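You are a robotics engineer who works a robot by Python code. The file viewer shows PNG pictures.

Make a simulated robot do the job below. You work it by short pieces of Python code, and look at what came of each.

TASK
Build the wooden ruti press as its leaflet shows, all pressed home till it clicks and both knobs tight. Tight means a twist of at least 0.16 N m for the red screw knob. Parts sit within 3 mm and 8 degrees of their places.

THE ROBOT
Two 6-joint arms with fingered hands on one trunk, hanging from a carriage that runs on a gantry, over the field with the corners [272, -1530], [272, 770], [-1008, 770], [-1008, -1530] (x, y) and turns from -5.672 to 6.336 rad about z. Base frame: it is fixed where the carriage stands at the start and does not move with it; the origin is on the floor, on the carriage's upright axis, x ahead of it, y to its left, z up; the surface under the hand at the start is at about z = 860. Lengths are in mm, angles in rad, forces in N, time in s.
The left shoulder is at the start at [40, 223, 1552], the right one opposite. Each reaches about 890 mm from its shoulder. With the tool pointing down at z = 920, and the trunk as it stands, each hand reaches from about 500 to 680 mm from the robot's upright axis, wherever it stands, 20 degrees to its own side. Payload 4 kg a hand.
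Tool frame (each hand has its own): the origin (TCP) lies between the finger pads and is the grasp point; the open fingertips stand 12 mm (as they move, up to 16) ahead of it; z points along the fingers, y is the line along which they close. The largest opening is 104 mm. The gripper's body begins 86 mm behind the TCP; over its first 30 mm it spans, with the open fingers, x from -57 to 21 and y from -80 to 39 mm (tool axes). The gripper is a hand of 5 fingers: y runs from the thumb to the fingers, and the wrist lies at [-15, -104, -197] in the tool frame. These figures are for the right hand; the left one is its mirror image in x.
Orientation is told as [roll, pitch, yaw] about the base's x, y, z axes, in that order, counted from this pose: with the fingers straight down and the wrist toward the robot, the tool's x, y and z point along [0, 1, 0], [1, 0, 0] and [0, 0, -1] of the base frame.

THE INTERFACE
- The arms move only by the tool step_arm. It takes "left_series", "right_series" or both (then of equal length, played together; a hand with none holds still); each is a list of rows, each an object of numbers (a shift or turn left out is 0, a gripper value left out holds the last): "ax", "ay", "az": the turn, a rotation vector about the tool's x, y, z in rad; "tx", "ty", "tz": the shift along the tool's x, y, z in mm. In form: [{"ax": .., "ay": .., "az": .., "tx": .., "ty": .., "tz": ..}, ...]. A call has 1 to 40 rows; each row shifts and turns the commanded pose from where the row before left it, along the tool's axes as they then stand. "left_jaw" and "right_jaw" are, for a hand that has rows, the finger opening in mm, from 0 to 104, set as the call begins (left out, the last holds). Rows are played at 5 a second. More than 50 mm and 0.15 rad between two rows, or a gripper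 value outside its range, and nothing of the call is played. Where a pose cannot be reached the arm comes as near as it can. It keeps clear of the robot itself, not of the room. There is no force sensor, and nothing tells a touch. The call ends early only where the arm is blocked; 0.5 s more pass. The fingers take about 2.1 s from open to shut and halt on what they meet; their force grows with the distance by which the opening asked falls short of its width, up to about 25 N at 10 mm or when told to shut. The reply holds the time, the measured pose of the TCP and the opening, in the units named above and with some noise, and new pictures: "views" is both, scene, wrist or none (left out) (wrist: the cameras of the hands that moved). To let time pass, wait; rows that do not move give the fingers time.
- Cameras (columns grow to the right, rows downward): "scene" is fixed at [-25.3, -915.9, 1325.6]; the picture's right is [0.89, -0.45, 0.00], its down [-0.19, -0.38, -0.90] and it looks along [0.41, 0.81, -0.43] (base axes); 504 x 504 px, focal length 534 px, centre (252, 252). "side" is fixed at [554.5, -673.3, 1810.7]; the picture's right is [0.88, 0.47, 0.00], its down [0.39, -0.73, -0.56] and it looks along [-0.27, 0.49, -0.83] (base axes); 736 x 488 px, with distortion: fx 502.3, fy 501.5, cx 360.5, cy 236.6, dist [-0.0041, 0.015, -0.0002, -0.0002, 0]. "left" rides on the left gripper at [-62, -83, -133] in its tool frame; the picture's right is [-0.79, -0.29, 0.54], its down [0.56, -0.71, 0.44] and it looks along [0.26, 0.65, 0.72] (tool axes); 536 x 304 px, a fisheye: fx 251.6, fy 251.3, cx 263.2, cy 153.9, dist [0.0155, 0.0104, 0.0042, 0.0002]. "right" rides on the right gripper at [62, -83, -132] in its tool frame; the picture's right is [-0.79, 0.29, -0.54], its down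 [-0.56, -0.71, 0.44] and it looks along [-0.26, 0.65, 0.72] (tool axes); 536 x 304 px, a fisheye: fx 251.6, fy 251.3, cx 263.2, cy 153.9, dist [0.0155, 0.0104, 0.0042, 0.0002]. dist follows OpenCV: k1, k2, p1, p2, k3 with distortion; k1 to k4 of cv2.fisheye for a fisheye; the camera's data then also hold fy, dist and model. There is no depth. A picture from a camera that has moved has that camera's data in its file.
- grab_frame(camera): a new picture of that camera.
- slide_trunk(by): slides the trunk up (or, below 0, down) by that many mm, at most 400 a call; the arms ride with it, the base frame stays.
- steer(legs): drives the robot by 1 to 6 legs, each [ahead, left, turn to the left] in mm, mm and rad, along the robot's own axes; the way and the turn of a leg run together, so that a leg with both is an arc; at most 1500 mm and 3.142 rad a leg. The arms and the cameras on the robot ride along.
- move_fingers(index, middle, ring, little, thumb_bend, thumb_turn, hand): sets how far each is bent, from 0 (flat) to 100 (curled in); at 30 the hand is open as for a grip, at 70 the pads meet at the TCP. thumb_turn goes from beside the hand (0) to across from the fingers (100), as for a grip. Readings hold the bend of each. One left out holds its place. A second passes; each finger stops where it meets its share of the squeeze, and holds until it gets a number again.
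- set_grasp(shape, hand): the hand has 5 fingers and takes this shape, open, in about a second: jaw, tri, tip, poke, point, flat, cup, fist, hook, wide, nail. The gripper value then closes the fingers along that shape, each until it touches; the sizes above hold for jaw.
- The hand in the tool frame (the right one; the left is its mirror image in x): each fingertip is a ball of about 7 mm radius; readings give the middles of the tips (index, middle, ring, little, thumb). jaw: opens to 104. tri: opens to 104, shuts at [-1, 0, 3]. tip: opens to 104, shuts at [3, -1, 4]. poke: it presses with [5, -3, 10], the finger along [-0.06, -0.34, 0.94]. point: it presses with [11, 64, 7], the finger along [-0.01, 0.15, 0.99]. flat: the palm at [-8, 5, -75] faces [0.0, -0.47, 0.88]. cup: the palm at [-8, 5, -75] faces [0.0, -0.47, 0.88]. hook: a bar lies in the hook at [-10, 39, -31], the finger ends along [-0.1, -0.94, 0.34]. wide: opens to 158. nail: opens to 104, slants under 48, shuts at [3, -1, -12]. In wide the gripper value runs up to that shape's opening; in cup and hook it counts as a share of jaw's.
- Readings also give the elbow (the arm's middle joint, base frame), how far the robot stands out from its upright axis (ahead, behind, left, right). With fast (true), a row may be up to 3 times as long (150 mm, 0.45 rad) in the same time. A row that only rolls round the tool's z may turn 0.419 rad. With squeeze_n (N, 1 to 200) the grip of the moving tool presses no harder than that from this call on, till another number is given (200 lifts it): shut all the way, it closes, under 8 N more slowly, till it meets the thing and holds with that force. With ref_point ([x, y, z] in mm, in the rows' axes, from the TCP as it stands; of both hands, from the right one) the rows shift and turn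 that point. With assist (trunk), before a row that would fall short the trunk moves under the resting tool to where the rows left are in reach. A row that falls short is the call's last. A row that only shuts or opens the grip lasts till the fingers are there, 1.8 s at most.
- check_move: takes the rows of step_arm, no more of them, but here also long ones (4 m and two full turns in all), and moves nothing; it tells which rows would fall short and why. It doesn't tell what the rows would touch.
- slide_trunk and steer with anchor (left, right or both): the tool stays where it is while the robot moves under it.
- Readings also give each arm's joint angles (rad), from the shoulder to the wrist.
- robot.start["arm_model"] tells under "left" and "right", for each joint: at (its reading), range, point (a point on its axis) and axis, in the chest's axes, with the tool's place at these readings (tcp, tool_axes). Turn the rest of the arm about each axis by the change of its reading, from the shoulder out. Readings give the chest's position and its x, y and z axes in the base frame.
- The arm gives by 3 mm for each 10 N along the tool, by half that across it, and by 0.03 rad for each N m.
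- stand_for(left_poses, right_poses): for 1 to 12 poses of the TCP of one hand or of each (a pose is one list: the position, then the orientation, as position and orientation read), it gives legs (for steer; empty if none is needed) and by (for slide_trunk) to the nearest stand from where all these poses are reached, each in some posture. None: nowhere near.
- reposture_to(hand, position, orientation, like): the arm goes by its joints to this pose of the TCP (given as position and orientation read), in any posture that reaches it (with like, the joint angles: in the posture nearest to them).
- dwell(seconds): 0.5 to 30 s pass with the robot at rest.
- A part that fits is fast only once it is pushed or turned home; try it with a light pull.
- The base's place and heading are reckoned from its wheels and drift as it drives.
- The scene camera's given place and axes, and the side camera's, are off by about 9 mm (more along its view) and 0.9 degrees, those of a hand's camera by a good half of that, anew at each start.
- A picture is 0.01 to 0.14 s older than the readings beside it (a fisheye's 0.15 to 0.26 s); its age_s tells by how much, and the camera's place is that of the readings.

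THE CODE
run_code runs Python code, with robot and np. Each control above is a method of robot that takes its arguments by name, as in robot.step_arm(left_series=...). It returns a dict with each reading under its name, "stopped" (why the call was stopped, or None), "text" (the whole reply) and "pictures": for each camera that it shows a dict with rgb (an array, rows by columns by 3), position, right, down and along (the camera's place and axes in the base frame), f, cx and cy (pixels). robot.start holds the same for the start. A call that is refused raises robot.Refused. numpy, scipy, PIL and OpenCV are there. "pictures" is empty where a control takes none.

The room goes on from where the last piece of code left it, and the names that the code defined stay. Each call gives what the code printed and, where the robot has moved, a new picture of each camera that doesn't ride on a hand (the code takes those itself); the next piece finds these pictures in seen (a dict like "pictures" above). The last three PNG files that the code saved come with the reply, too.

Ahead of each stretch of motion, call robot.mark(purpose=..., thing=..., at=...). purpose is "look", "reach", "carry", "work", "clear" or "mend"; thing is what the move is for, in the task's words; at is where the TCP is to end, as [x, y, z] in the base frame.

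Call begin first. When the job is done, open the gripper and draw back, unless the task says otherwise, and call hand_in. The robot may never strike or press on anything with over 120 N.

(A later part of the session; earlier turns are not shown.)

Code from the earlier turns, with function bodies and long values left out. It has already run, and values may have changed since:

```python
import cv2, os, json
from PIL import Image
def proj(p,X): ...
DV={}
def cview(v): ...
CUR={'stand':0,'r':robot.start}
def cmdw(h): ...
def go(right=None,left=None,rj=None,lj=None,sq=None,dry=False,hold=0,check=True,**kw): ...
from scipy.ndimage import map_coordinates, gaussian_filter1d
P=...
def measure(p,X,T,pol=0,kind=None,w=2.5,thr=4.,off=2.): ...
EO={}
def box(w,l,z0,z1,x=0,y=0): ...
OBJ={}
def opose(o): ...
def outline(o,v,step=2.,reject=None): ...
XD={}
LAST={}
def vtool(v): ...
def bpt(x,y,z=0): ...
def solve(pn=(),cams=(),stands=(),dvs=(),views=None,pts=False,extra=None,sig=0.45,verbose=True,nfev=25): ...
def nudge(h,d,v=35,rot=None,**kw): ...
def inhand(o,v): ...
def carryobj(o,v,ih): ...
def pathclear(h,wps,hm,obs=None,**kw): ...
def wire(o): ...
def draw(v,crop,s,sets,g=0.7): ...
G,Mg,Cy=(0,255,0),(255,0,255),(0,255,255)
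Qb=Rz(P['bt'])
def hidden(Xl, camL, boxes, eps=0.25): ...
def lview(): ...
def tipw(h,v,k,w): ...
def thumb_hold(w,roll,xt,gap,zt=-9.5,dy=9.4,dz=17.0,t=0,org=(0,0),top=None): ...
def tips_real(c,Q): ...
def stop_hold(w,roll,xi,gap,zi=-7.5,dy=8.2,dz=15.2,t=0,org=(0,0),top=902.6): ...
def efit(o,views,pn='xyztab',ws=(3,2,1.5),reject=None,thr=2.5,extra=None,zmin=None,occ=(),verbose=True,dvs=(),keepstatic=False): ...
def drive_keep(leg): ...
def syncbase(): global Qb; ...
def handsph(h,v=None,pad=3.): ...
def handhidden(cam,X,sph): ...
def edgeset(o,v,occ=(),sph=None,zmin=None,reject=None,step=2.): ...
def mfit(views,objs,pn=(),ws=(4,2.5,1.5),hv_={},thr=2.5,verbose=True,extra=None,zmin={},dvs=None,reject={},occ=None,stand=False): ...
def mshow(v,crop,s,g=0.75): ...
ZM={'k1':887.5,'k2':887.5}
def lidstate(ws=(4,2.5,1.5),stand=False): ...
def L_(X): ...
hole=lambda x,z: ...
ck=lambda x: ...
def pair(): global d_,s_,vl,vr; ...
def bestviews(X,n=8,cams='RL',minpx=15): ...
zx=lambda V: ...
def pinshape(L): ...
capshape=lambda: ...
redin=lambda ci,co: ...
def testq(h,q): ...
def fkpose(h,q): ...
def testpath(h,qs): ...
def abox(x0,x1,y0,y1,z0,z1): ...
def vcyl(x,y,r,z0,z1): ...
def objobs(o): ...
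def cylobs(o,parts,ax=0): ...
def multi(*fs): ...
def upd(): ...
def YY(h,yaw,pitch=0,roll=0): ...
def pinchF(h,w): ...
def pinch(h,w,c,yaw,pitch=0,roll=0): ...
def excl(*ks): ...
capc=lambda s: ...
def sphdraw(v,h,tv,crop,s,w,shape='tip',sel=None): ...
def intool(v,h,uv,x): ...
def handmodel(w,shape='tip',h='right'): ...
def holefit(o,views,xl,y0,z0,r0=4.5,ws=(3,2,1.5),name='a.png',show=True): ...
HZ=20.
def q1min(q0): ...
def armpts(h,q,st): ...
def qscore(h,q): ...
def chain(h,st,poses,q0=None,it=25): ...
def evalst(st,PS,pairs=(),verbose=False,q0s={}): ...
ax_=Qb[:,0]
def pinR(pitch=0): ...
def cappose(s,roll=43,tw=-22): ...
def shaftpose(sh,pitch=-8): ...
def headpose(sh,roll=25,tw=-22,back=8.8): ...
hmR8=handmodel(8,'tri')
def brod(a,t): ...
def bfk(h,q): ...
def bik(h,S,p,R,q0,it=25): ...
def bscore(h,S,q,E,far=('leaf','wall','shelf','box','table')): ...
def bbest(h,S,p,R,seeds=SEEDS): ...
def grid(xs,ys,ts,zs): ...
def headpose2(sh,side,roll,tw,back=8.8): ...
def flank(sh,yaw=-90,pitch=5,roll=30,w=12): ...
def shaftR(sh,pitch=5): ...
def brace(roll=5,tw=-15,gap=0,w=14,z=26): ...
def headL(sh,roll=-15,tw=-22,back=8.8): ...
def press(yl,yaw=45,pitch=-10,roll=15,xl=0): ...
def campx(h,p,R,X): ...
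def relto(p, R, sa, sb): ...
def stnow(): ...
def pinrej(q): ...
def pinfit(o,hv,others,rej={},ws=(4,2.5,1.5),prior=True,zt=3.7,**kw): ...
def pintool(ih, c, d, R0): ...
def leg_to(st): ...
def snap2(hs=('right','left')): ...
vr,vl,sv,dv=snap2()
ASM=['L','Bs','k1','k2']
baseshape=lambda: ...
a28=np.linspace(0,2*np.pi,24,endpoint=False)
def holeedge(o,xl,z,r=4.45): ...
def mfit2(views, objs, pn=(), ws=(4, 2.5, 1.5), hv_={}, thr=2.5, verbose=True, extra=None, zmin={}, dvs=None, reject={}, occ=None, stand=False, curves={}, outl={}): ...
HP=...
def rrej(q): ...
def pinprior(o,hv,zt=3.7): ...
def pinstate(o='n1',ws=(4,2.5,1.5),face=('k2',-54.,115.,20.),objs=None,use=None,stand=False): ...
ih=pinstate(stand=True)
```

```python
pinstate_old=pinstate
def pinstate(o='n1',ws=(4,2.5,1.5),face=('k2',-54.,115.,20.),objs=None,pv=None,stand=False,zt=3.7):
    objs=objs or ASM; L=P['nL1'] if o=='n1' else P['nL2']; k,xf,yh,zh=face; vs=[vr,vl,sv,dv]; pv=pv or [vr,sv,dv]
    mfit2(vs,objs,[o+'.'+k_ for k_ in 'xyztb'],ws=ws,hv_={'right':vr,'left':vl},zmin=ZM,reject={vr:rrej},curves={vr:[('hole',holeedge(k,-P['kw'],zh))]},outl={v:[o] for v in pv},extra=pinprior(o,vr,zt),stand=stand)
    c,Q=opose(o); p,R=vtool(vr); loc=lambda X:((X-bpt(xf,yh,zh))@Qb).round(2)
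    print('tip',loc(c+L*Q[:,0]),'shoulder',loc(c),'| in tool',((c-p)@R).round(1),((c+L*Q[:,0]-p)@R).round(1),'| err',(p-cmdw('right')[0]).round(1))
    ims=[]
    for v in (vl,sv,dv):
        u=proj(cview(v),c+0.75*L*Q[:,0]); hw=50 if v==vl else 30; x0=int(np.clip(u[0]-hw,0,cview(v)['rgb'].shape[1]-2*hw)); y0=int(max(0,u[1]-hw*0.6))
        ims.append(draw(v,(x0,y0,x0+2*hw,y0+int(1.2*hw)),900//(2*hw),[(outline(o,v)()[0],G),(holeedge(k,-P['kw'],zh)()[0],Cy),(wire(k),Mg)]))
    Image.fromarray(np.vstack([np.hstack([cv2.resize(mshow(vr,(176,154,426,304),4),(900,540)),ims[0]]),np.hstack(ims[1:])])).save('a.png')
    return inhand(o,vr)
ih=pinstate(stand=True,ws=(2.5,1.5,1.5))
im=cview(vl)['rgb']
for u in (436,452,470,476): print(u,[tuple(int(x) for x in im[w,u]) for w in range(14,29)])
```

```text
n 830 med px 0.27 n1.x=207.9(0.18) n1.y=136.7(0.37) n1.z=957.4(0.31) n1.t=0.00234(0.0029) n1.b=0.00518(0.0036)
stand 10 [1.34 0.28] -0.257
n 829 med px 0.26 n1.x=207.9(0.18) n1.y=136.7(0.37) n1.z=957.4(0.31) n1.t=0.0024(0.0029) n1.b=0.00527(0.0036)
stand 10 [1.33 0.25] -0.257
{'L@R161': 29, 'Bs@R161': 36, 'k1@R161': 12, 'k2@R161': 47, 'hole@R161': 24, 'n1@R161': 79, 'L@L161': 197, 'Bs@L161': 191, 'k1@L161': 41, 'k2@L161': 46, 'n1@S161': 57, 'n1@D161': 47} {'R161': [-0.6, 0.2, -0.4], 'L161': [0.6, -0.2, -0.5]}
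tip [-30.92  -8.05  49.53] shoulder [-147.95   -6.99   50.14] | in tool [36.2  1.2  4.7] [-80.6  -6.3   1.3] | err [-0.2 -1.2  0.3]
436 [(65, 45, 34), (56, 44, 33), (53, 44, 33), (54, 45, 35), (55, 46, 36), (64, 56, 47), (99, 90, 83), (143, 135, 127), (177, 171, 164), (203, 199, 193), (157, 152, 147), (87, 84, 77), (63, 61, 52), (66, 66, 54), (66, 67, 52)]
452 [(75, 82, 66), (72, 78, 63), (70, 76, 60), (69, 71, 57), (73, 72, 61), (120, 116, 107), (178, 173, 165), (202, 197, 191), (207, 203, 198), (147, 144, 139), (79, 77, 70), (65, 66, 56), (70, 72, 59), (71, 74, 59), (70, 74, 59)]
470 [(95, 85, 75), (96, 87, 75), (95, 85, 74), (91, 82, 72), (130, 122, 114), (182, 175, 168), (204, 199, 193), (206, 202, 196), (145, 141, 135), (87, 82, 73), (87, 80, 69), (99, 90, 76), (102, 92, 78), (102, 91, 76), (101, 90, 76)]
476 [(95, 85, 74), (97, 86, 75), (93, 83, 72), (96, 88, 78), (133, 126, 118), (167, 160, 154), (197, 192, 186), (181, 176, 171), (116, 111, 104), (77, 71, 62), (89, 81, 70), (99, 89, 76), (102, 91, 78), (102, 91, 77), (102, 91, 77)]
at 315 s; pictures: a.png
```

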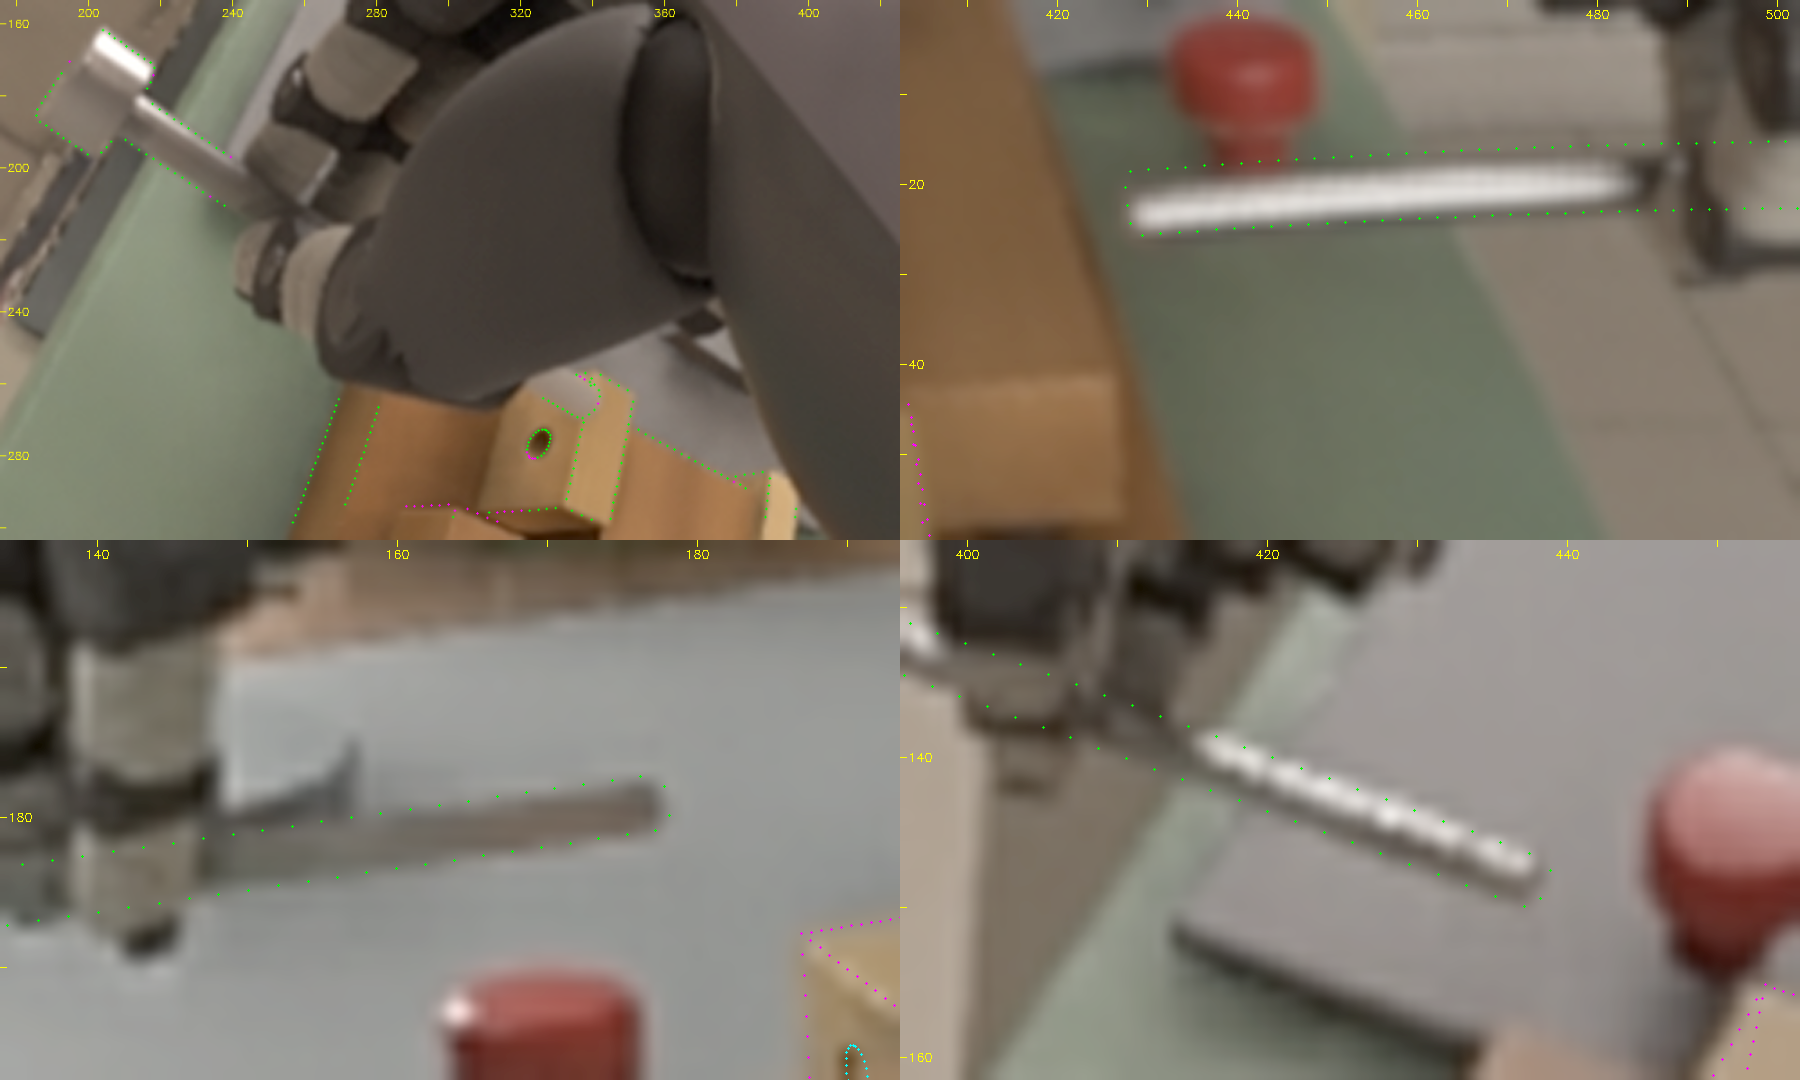

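```python
def ridge(v,o,s0,s1,off=0.3):
    # centre of the bright streak along the shaft -> residual function
    cam=cview(v); img=cam['rgb'].astype(float).mean(2); ss=np.arange(s0,s1,3.); c,Q=opose(o); U=proj(cam,c+ss[:,None]*Q[:,0]); t=U[-1]-U[0]; t/=np.linalg.norm(t); n=np.array([-t[1],t[0]]); n*=np.sign(n[1]); s=np.arange(-7,7.01,0.25)
    pr=map_coordinates(img,[U[:,1:2]+s*n[1],U[:,0:1]+s*n[0]],order=1); lo=np.percentile(pr,30,axis=1)[:,None]; hi=pr.max(1)[:,None]; w=np.clip((pr-lo)/(hi-lo)-0.45,0,0.4); ok=(hi-lo)[:,0]>60
    E=U+((w*s).sum(1)/w.sum(1)+off)[:,None]*n
    def f(): c,Q=opose(o); return (((proj(cview(v),c+ss[:,None]*Q[:,0])-E)@n)/0.5)[ok]
    return f
def pinstate(o='n1',ws=(4,2.5,1.5),face=('k2',-54.,115.,20.),objs=None,pv=None,stand=False,zt=3.7,rid=(62,113),use_hole=True):
    objs=objs or ASM; L=P['nL1'] if o=='n1' else P['nL2']; k,xf,yh,zh=face; vs=[vr,vl,sv,dv]; pv=pv or [vr,sv,dv]
    loc=lambda X:((X-bpt(xf,yh,zh))@Qb).round(2)
    for it in range(2):
        rf=ridge(vl,o,*rid) if rid and it else (lambda:np.zeros(0)); pp=pinprior(o,vr,zt)
        mfit2(vs,objs,[o+'.'+k_ for k_ in 'xyztb'],ws=ws if not it else (1.5,),hv_={'right':vr,'left':vl},zmin=ZM,reject={vr:rrej},curves={vr:[('hole',holeedge(k,-P['kw'],zh))]} if use_hole else {},outl={v:[o] for v in pv},extra=lambda:np.r_[pp(),rf()],stand=stand,verbose=bool(it))
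        c,Q=opose(o); p,R=vtool(vr)
        print('tip',loc(c+L*Q[:,0]),'shoulder',loc(c),'| in tool',((c-p)@R).round(1),((c+L*Q[:,0]-p)@R).round(1),'| err',(p-cmdw('right')[0]).round(1),'ridge',(rf()*0.5).round(1)[::4])
    ims=[]
    for v in (vl,sv,dv):
        u=proj(cview(v),c+0.8*L*Q[:,0]); hw=50 if v==vl else 30; x0=int(np.clip(u[0]-hw,0,cview(v)['rgb'].shape[1]-2*hw)); y0=int(max(0,u[1]-hw*0.6))
        ims.append(draw(v,(x0,y0,x0+2*hw,y0+int(1.2*hw)),900//(2*hw),[(outline(o,v)()[0],G),(holeedge(k,-P['kw'],zh)()[0],Cy),(wire(k),Mg)]))
    Image.fromarray(np.vstack([np.hstack([cv2.resize(mshow(vr,(176,154,426,304),4),(900,540)),ims[0]]),np.hstack(ims[1:])])).save('a.png')
    Image.fromarray(draw(vr,(300,235,390,300),14,[(outline(o,vr,step=3)()[0],G),(holeedge(k,-P['kw'],zh)()[0],Cy)])).save('b.png')
    return inhand(o,vr)
ih=pinstate(ws=(1.5,))
tg=pintool(ih,bpt(-54-117-8,115,HZ),ax_,vtool(vr)[1]); e=vtool(vr)[0]-cmdw('right')[0]; eR=vtool(vr)[1]@cmdw('right')[1].T
tgc=(tg[0]-0.5*e,eR.T@tg[1]); print(tgc[0],pathclear('right',[(tgc[0]+[-14,0,6],tgc[1]),tgc],hmR8,excl('pin1')))
robot.mark(purpose='carry',thing='long pin',at=tgc[0].round().tolist())
go(right=[(tgc[0]+[-16,0,2],tgc[1],70,10),(tgc[0],tgc[1],35)])
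vr,vl,sv,dv=snap2(); carryobj('n1',vr,ih); ih=pinstate()
```

```text
tip [-30.92  -8.05  49.52] shoulder [-147.95   -7.     50.14] | in tool [36.2  1.2  4.7] [-80.6  -6.3   1.3] | err [-0.2 -1.2  0.3] ridge []
n 844 med px 0.26 n1.x=208.0(0.18) n1.y=137.0(0.29) n1.z=957.3(0.28) n1.t=0.00571(0.0027) n1.b=0.0125(0.0033)
{'L@R161': 29, 'Bs@R161': 36, 'k1@R161': 12, 'k2@R161': 47, 'hole@R161': 24, 'n1@R161': 79, 'L@L161': 198, 'Bs@L161': 191, 'k1@L161': 41, 'k2@L161': 46, 'n1@S161': 57, 'n1@D161': 47} {'R161': [-0.6, 0.6, -0.4], 'L161': [0.7, -0.2, -0.3]}
tip [-30.79  -7.34  48.65] shoulder [-147.82   -6.67   50.11] | in tool [36.1  1.2  4.7] [-80.7  -5.8   2.1] | err [-0.1 -0.9  0.2] ridge [-0.1  0.1 -0.1 -0.3 -0.5]
[266.989 145.815 910.984] {'mat2': (35.0, 58), 'base': (35.3, 59), 'lid': (35.9, 59), 'table': (39.2, 58), 'k2': (42.9, 59)}
r t=316.6 pos [266.1 144.7 912.2] err [-0.9 -1.2  1.2] roterr [ 0.07  0.17 -0.06] w 2.6 chest 1623
tip [-8.81 -0.32  3.4 ] shoulder [-125.82    0.92    1.2 ] | in tool [36.1  1.9  5.7] [-80.5  -6.5   0.6] | err [-0.8 -0.2  2.3] ridge []
n 811 med px 0.30 n1.x=229.6(0.19) n1.y=144.5(0.32) n1.z=909.1(0.32) n1.t=0.0163(0.0033) n1.b=0.00589(0.0039)
{'L@R162': 11, 'Bs@R162': 31, 'k2@R162': 64, 'hole@R162': 24, 'n1@R162': 82, 'L@L162': 198, 'Bs@L162': 192, 'k1@L162': 40, 'k2@L162': 46, 'n1@S162': 50, 'n1@D162': 36} {'R162': [0.4, 0.8, -0.3], 'L162': [0.8, -0.0, -0.7]}
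tip [-9.06  1.15  1.18] shoulder [-126.09    0.58    1.87] | in tool [36.4  1.6  5.1] [-80.5  -5.    2.9] | err [-0.9 -0.2  2.3] ridge [-0.   0.  -0.2 -0.1 -0.2]
at 317 s; pictures: scene, side, a.png, b.png
```

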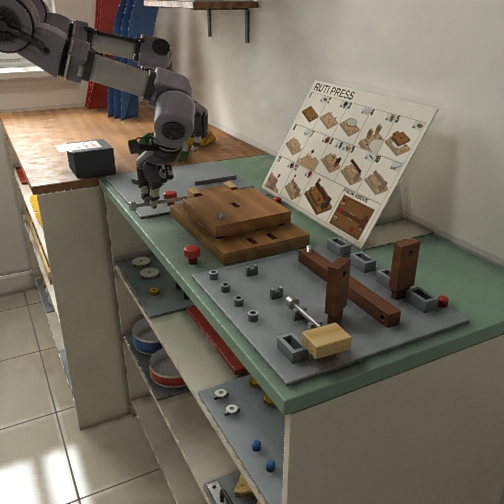

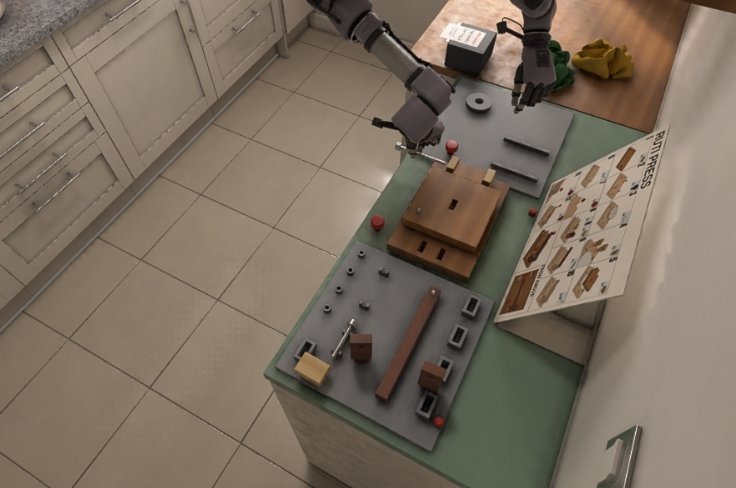

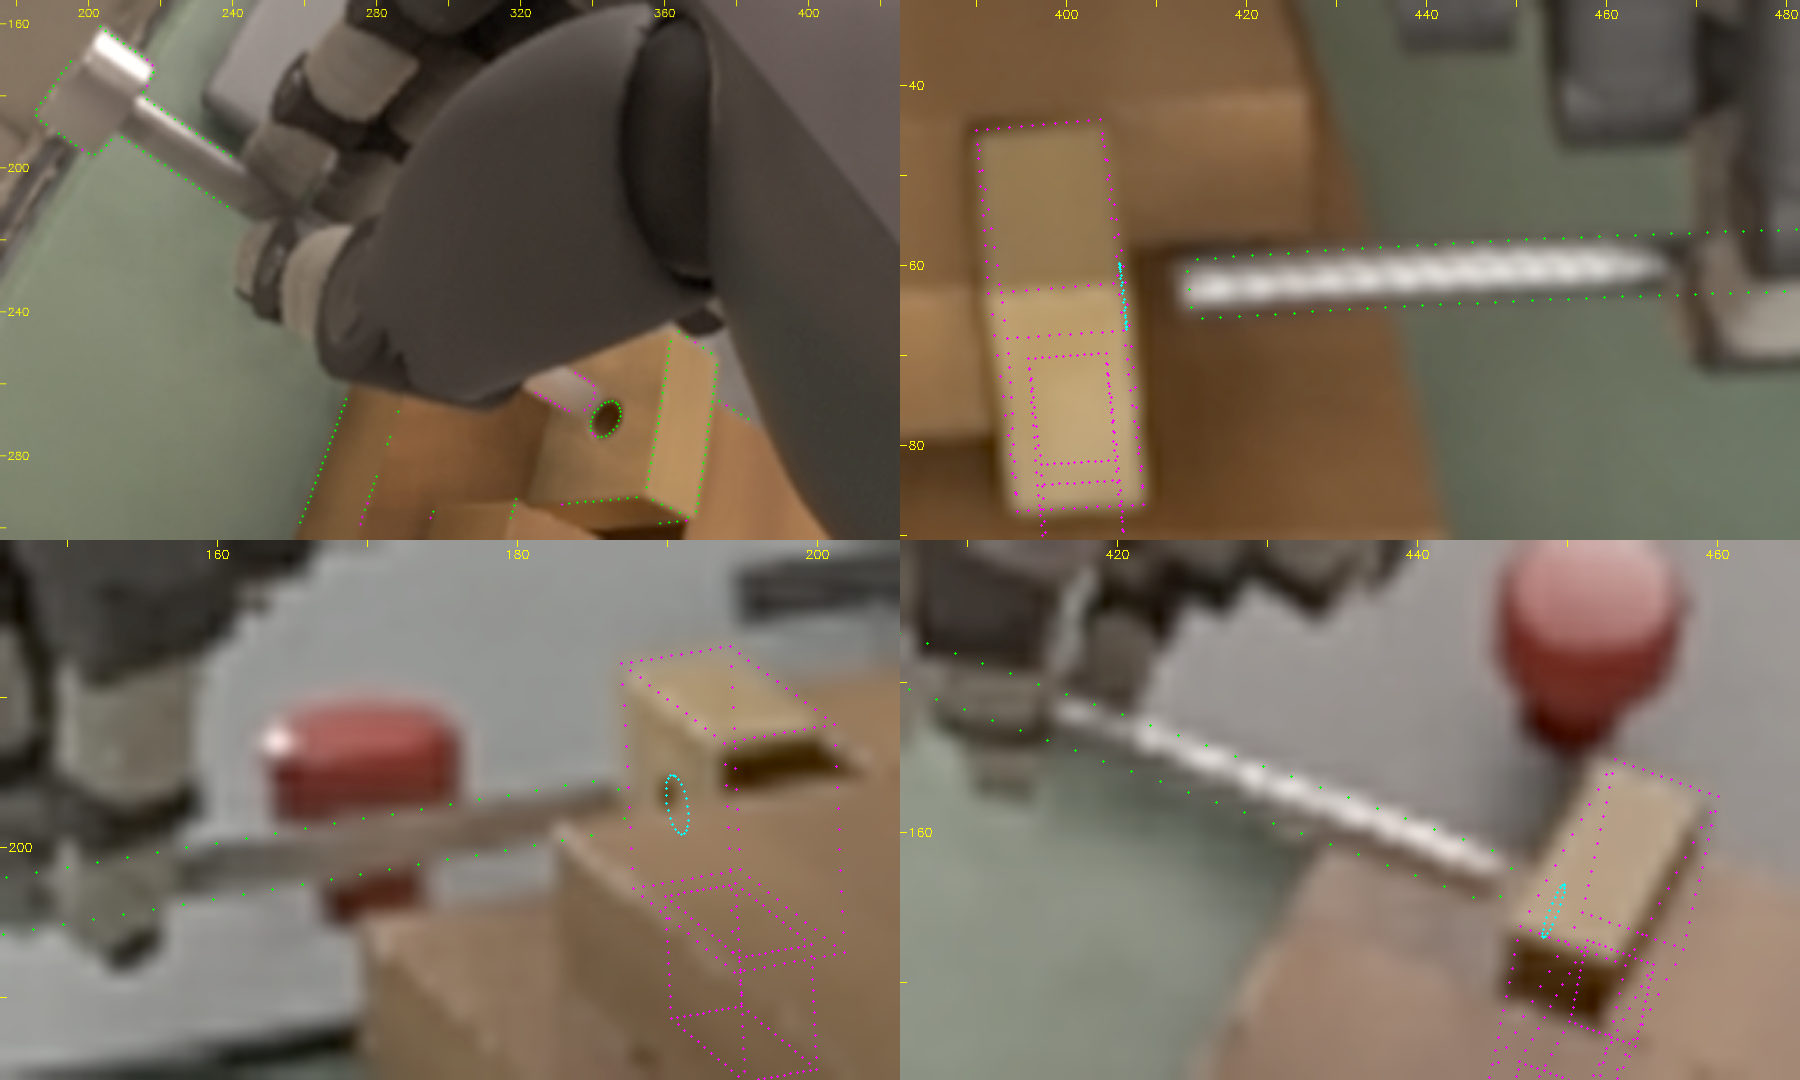

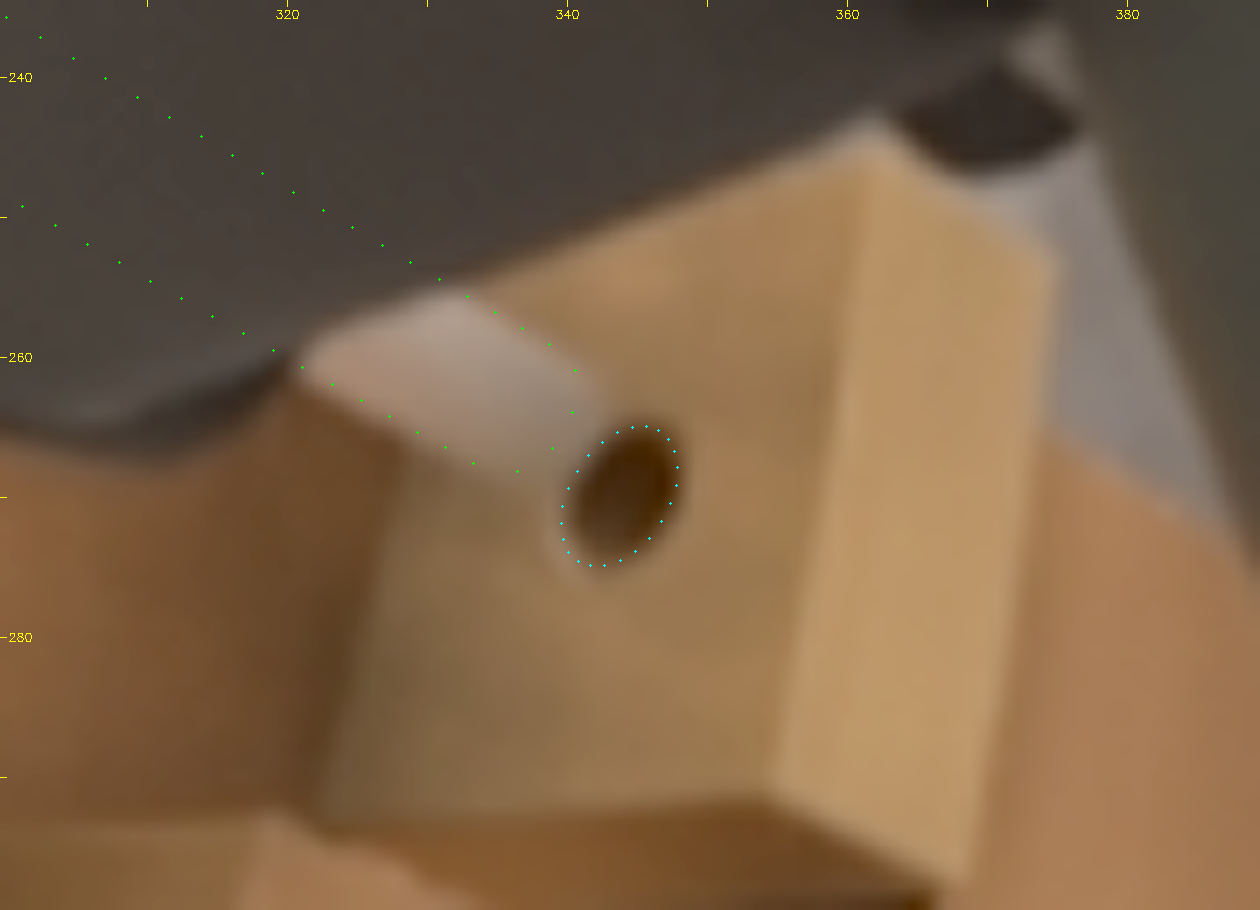

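```python
ridge0=ridge
for L_n,off in ((117,-0.2),(118,-0.2),(118,0.2),(119,-0.2)):
    P['nL1']=L_n; ridge=lambda v,o,a,b:ridge0(v,o,a,b,off); print(L_n,off); ih=pinstate(ws=(2,1.5,))
P['nL1']=118.; ridge=lambda v,o,a,b:ridge0(v,o,a,b,-0.1); ih=pinstate(ws=(2,1.5))
```

```text
117 -0.2
tip [-9.08  0.56  1.98] shoulder [-126.08    0.68    1.51] | in tool [36.2  1.9  5.6] [-80.5  -5.5   2.3] | err [-1.  -0.4  2.5] ridge []
n 803 med px 0.30 n1.x=229.6(0.18) n1.y=144.3(0.31) n1.z=909.0(0.3) n1.t=0.0144(0.0032) n1.b=0.00159(0.0036)
{'L@R162': 11, 'Bs@R162': 31, 'k2@R162': 64, 'hole@R162': 24, 'n1@R162': 76, 'L@L162': 198, 'Bs@L162': 192, 'k1@L162': 40, 'k2@L162': 46, 'n1@S162': 50, 'n1@D162': 34} {'R162': [0.4, 0.5, -0.1], 'L162': [0.8, -0.0, -0.7]}
tip [-9.11  0.73  1.61] shoulder [-126.11    0.39    1.8 ] | in tool [36.2  1.7  5.3] [-80.6  -5.3   2.6] | err [-1.  -0.5  2.5] ridge [ 0.2  0.1 -0.  -0.1 -0.2]
118 -0.2
tip [-7.99  0.01  2.79] shoulder [-125.98    0.78    1.28] | in tool [36.2  1.9  5.8] [-81.5  -6.2   1.3] | err [-0.9 -0.4  2.4] ridge []
n 811 med px 0.29 n1.x=229.9(0.17) n1.y=144.7(0.3) n1.z=908.7(0.29) n1.t=0.0101(0.003) n1.b=-0.00399(0.0035)
{'L@R162': 11, 'Bs@R162': 31, 'k2@R162': 64, 'hole@R162': 24, 'n1@R162': 82, 'L@L162': 198, 'Bs@L162': 192, 'k1@L162': 40, 'k2@L162': 46, 'n1@S162': 50, 'n1@D162': 36} {'R162': [0.6, 0.7, -0.2], 'L162': [0.8, -0.0, -0.7]}
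tip [-7.86  0.58  1.93] shoulder [-125.86    0.73    1.46] | in tool [36.1  1.8  5.5] [-81.6  -5.7   2.1] | err [-0.8 -0.3  2.3] ridge [ 0.2  0.1 -0.1 -0.2 -0.4]
118 0.2
tip [-7.97  0.05  2.81] shoulder [-125.95    0.89    1.27] | in tool [36.2  2.   5.8] [-81.5  -6.2   1.3] | err [-0.9 -0.3  2.4] ridge []
n 813 med px 0.30 n1.x=229.9(0.18) n1.y=144.9(0.3) n1.z=908.6(0.3) n1.t=0.0108(0.0031) n1.b=-0.0014(0.0036)
{'L@R162': 11, 'Bs@R162': 31, 'k2@R162': 64, 'hole@R162': 24, 'n1@R162': 82, 'L@L162': 198, 'Bs@L162': 192, 'k1@L162': 40, 'k2@L162': 46, 'n1@S162': 50, 'n1@D162': 38} {'R162': [0.6, 0.9, -0.2], 'L162': [0.8, -0.0, -0.6]}
tip [-7.81  0.9   1.57] shoulder [-125.81    0.97    1.41] | in tool [36.1  1.9  5.6] [-81.6  -5.4   2.5] | err [-0.8 -0.1  2.3] ridge [ 0.1  0.1 -0.2 -0.3 -0.4]
119 -0.2
tip [-7.04  0.54  1.94] shoulder [-126.04    0.65    1.58] | in tool [36.2  1.8  5.5] [-82.5  -5.7   2.2] | err [-0.9 -0.4  2.4] ridge []
n 809 med px 0.30 n1.x=229.8(0.16) n1.y=144.4(0.3) n1.z=909.0(0.29) n1.t=0.0132(0.0029) n1.b=0.000992(0.0033)
{'L@R162': 11, 'Bs@R162': 31, 'k2@R162': 64, 'hole@R162': 24, 'n1@R162': 80, 'L@L162': 198, 'Bs@L162': 192, 'k1@L162': 40, 'k2@L162': 46, 'n1@S162': 51, 'n1@D162': 35} {'R162': [0.5, 0.6, -0.2], 'L162': [0.8, -0.0, -0.7]}
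tip [-6.97  0.67  1.66] shoulder [-125.97    0.46    1.78] | in tool [36.2  1.6  5.3] [-82.6  -5.6   2.4] | err [-0.9 -0.4  2.4] ridge [ 0.2  0.1 -0.1 -0.1 -0.3]
tip [-8.    0.02  2.8 ] shoulder [-125.99    0.84    1.29] | in tool [36.2  1.9  5.8] [-81.5  -6.2   1.3] | err [-0.9 -0.3  2.4] ridge []
n 812 med px 0.30 n1.x=229.9(0.17) n1.y=144.8(0.3) n1.z=908.7(0.29) n1.t=0.0102(0.003) n1.b=-0.00338(0.0035)
{'L@R162': 11, 'Bs@R162': 31, 'k2@R162': 64, 'hole@R162': 24, 'n1@R162': 82, 'L@L162': 198, 'Bs@L162': 192, 'k1@L162': 40, 'k2@L162': 46, 'n1@S162': 50, 'n1@D162': 37} {'R162': [0.6, 0.7, -0.2], 'L162': [0.8, -0.0, -0.7]}
tip [-7.85  0.66  1.85] shoulder [-125.85    0.8     1.45] | in tool [36.1  1.8  5.5] [-81.6  -5.6   2.2] | err [-0.8 -0.2  2.3] ridge [ 0.2  0.1 -0.2 -0.2 -0.4]
at 317 s; pictures: a.png, b.png
```

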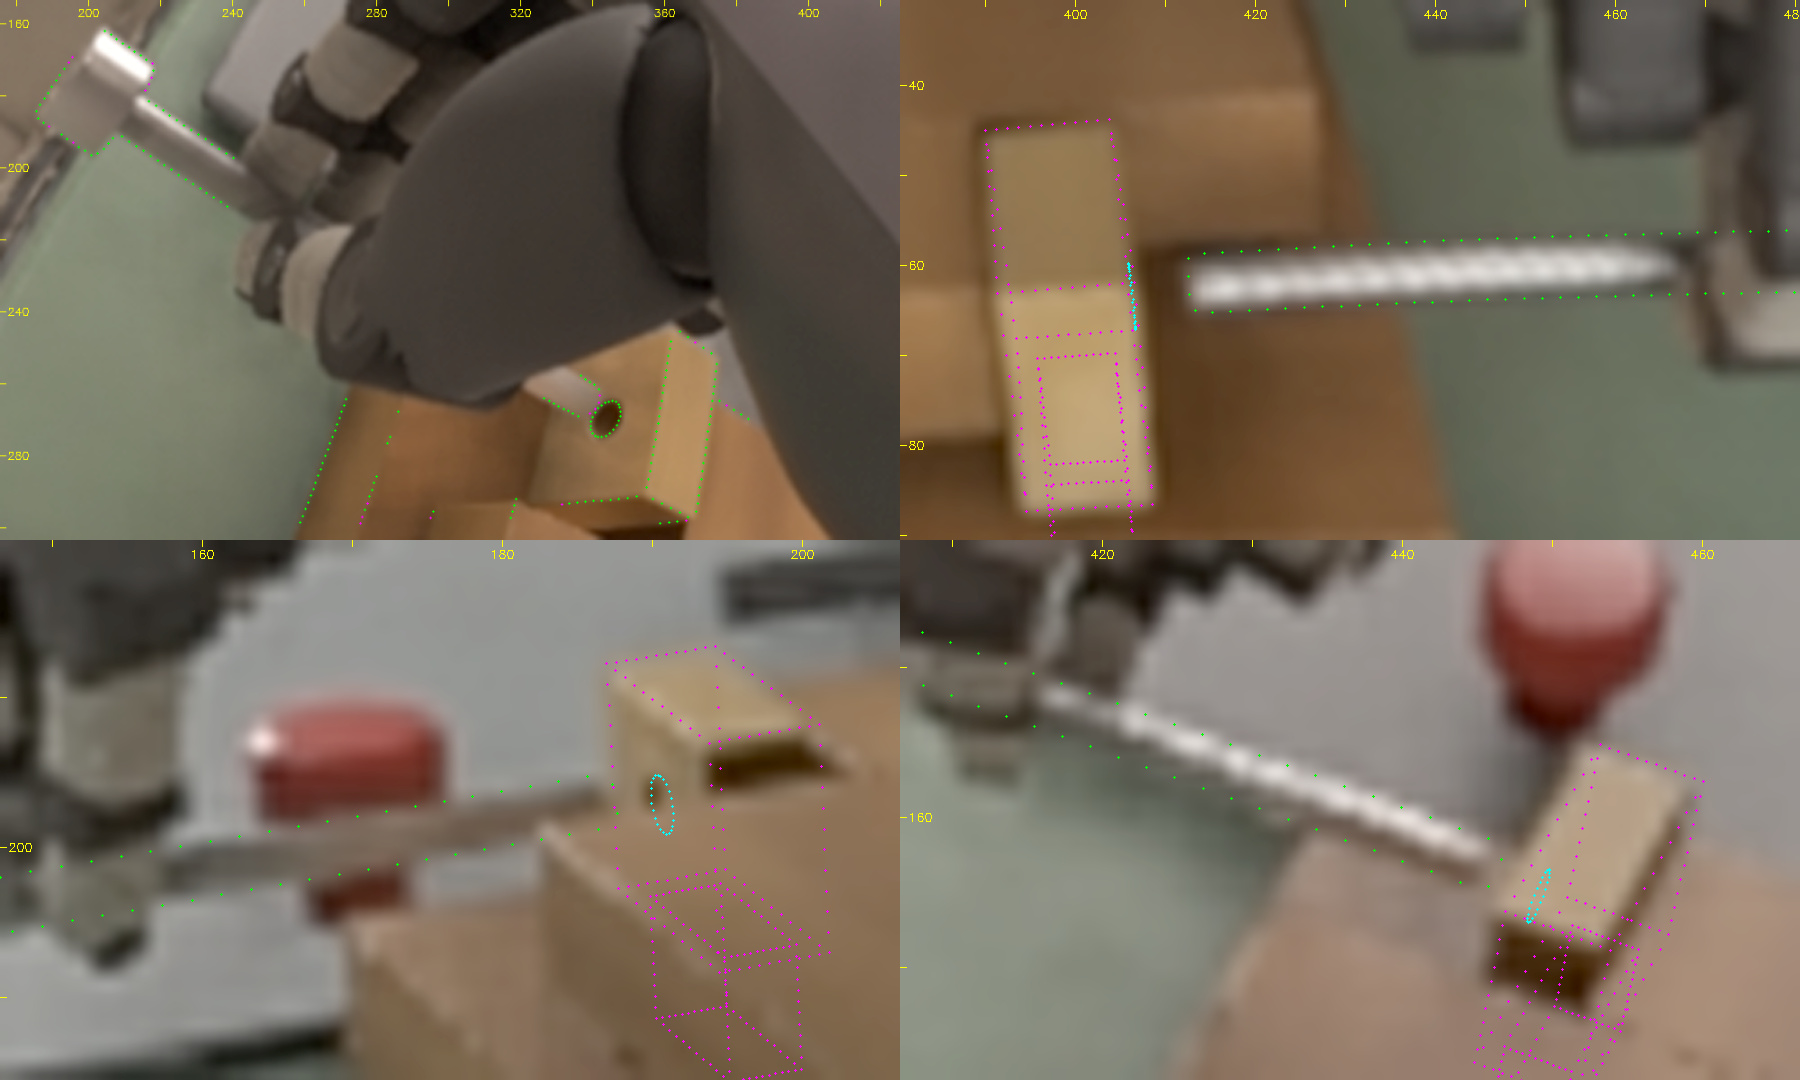

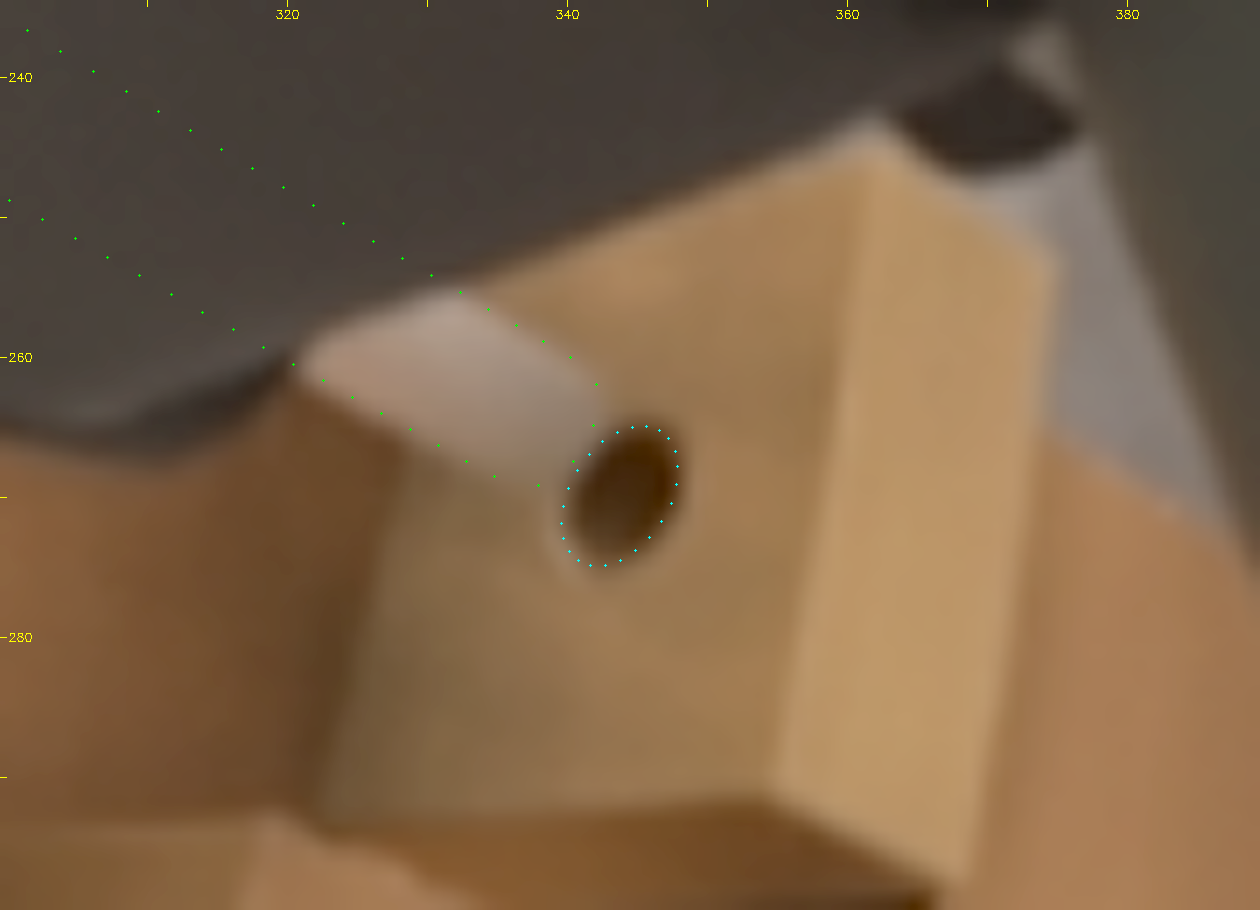

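```python
nudge('right',Qb@[5.6,-0.65,-1.85],8)
vr,vl,sv,dv=snap2(); carryobj('n1',vr,ih); ih=pinstate(use_hole=False,rid=(64,112))
```

```text
r t=318.4 pos [273.6 142.7 910.8] err [ 1.  -2.5  1.7] roterr [ 0.07  0.17 -0.06] w 2.6 chest 1623
tip [-2.28 -0.16 -0.47] shoulder [-120.26    1.08   -2.16] | in tool [36.1  2.2  6.2] [-81.5  -5.9   1.6] | err [-0.8  0.2  1.2] ridge []
n 803 med px 0.30 n1.x=235.5(0.15) n1.y=144.7(0.29) n1.z=905.4(0.28) n1.t=0.00477(0.0029) n1.b=-0.0103(0.0033)
{'L@R163': 35, 'Bs@R163': 33, 'k2@R163': 68, 'n1@R163': 78, 'L@L163': 194, 'Bs@L163': 185, 'k1@L163': 40, 'k2@L163': 46, 'n1@S163': 49, 'n1@D163': 39} {'R163': [-0.3, 1.0, 0.5], 'L163': [0.2, 0.0, -0.6]}
tip [-2.24 -0.06 -0.57] shoulder [-120.23    0.73   -1.79] | in tool [36.1  2.   5.8] [-81.5  -5.7   1.6] | err [-0.8  0.1  1.2] ridge [ 0.4  0.3 -0.2 -0.2]
at 318 s; pictures: scene, side, a.png, b.png
```

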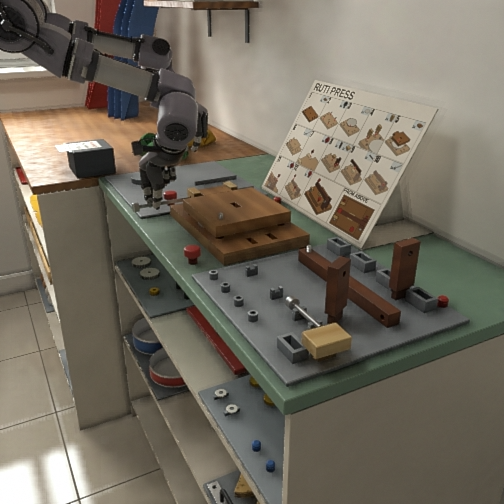

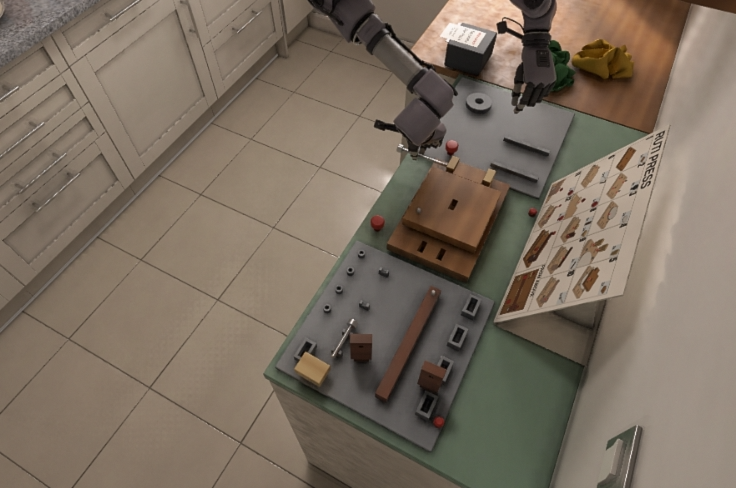

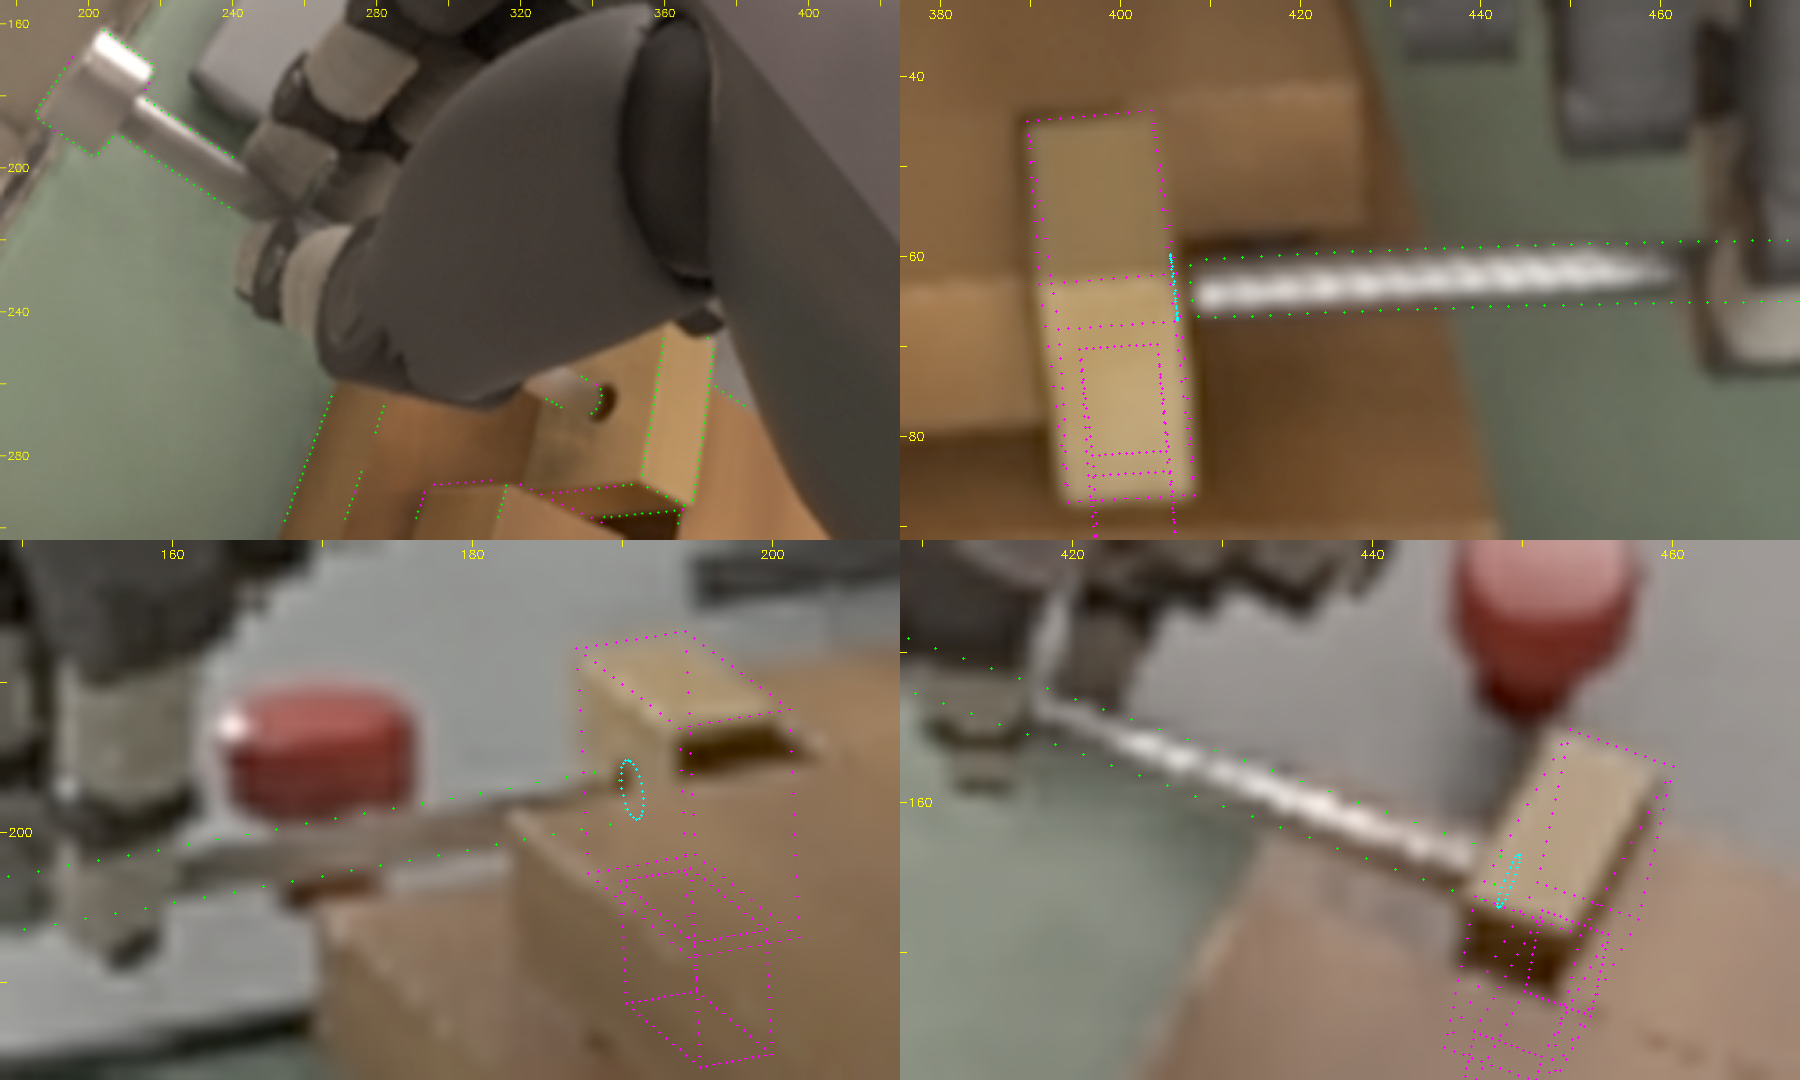

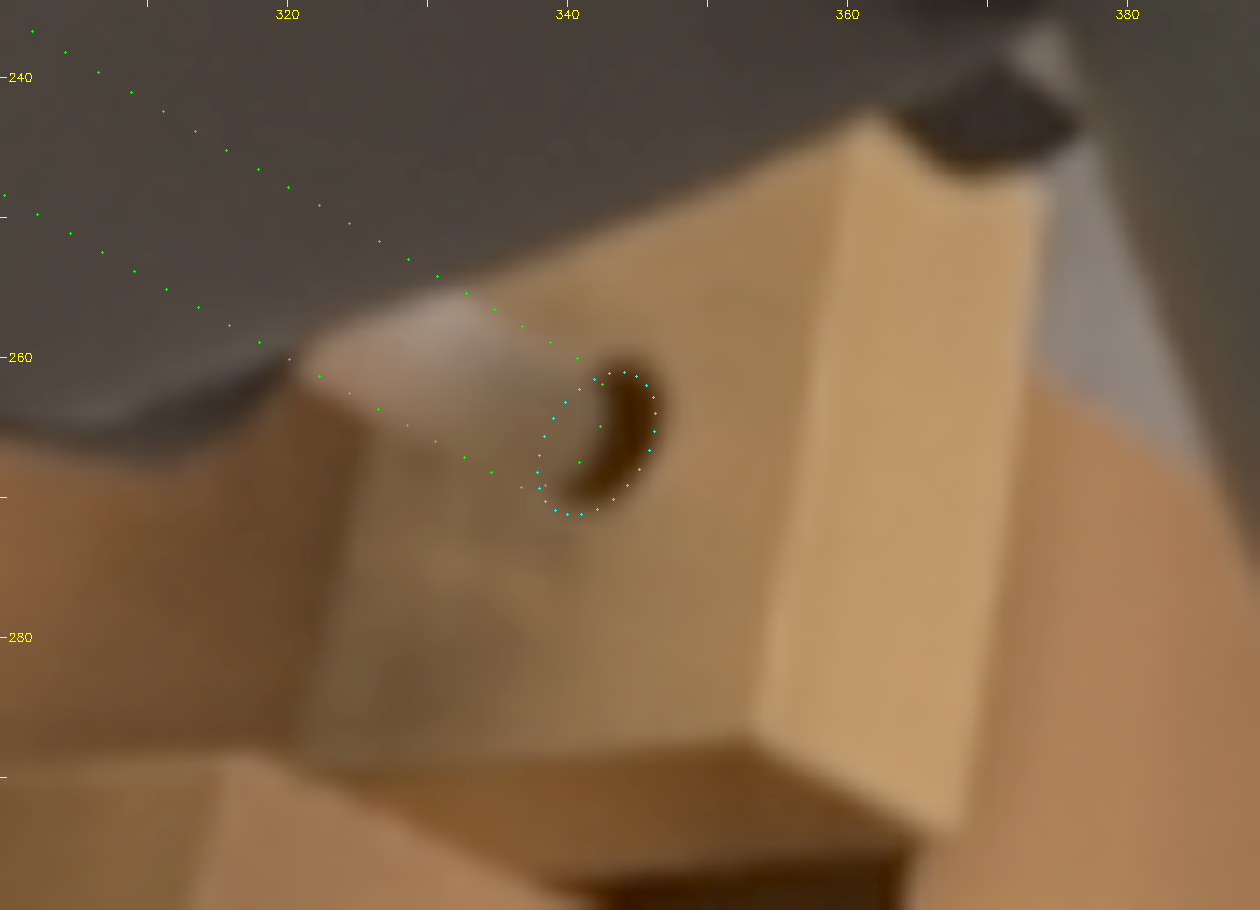

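```python
DV[vr]=DV[vr]+np.r_[0,-0.8,0,0,0,0]; carryobj('n1',vr,ih)
rr0=rrej
rrej=lambda q:rr0(q) or (q[0]>322 and q[0]<341 and 256<q[1]<272 and (q[0]-331)*0.87+(q[1]-261)*0.5>3 and (q[0]-331)*0.87+(q[1]-261)*0.5<9.5)
ih=pinstate(ws=(3,2,1.5),rid=(64,112)); rrej=rr0
```

```text
tip [-2.3  -0.33 -0.45] shoulder [-120.29    0.56   -1.98] | in tool [36.2  2.1  5.9] [-81.5  -5.8   1.5] | err [-0.8 -0.2  1.2] ridge []
n 813 med px 0.29 n1.x=235.5(0.15) n1.y=144.3(0.29) n1.z=905.5(0.28) n1.t=0.00705(0.003) n1.b=-0.00842(0.0033)
{'L@R163': 31, 'Bs@R163': 33, 'k2@R163': 67, 'hole@R163': 17, 'n1@R163': 77, 'L@L163': 194, 'Bs@L163': 185, 'k1@L163': 40, 'k2@L163': 46, 'n1@S163': 48, 'n1@D163': 39} {'R163': [-0.2, 0.7, 0.4], 'L163': [0.2, 0.0, -0.6]}
tip [-2.24 -0.24 -0.72] shoulder [-120.23    0.27   -1.71] | in tool [36.1  1.9  5.7] [-81.5  -5.7   1.7] | err [-0.8 -0.3  1.1] ridge [ 0.4  0.3 -0.2 -0.2]
at 318 s; pictures: a.png, b.png
```

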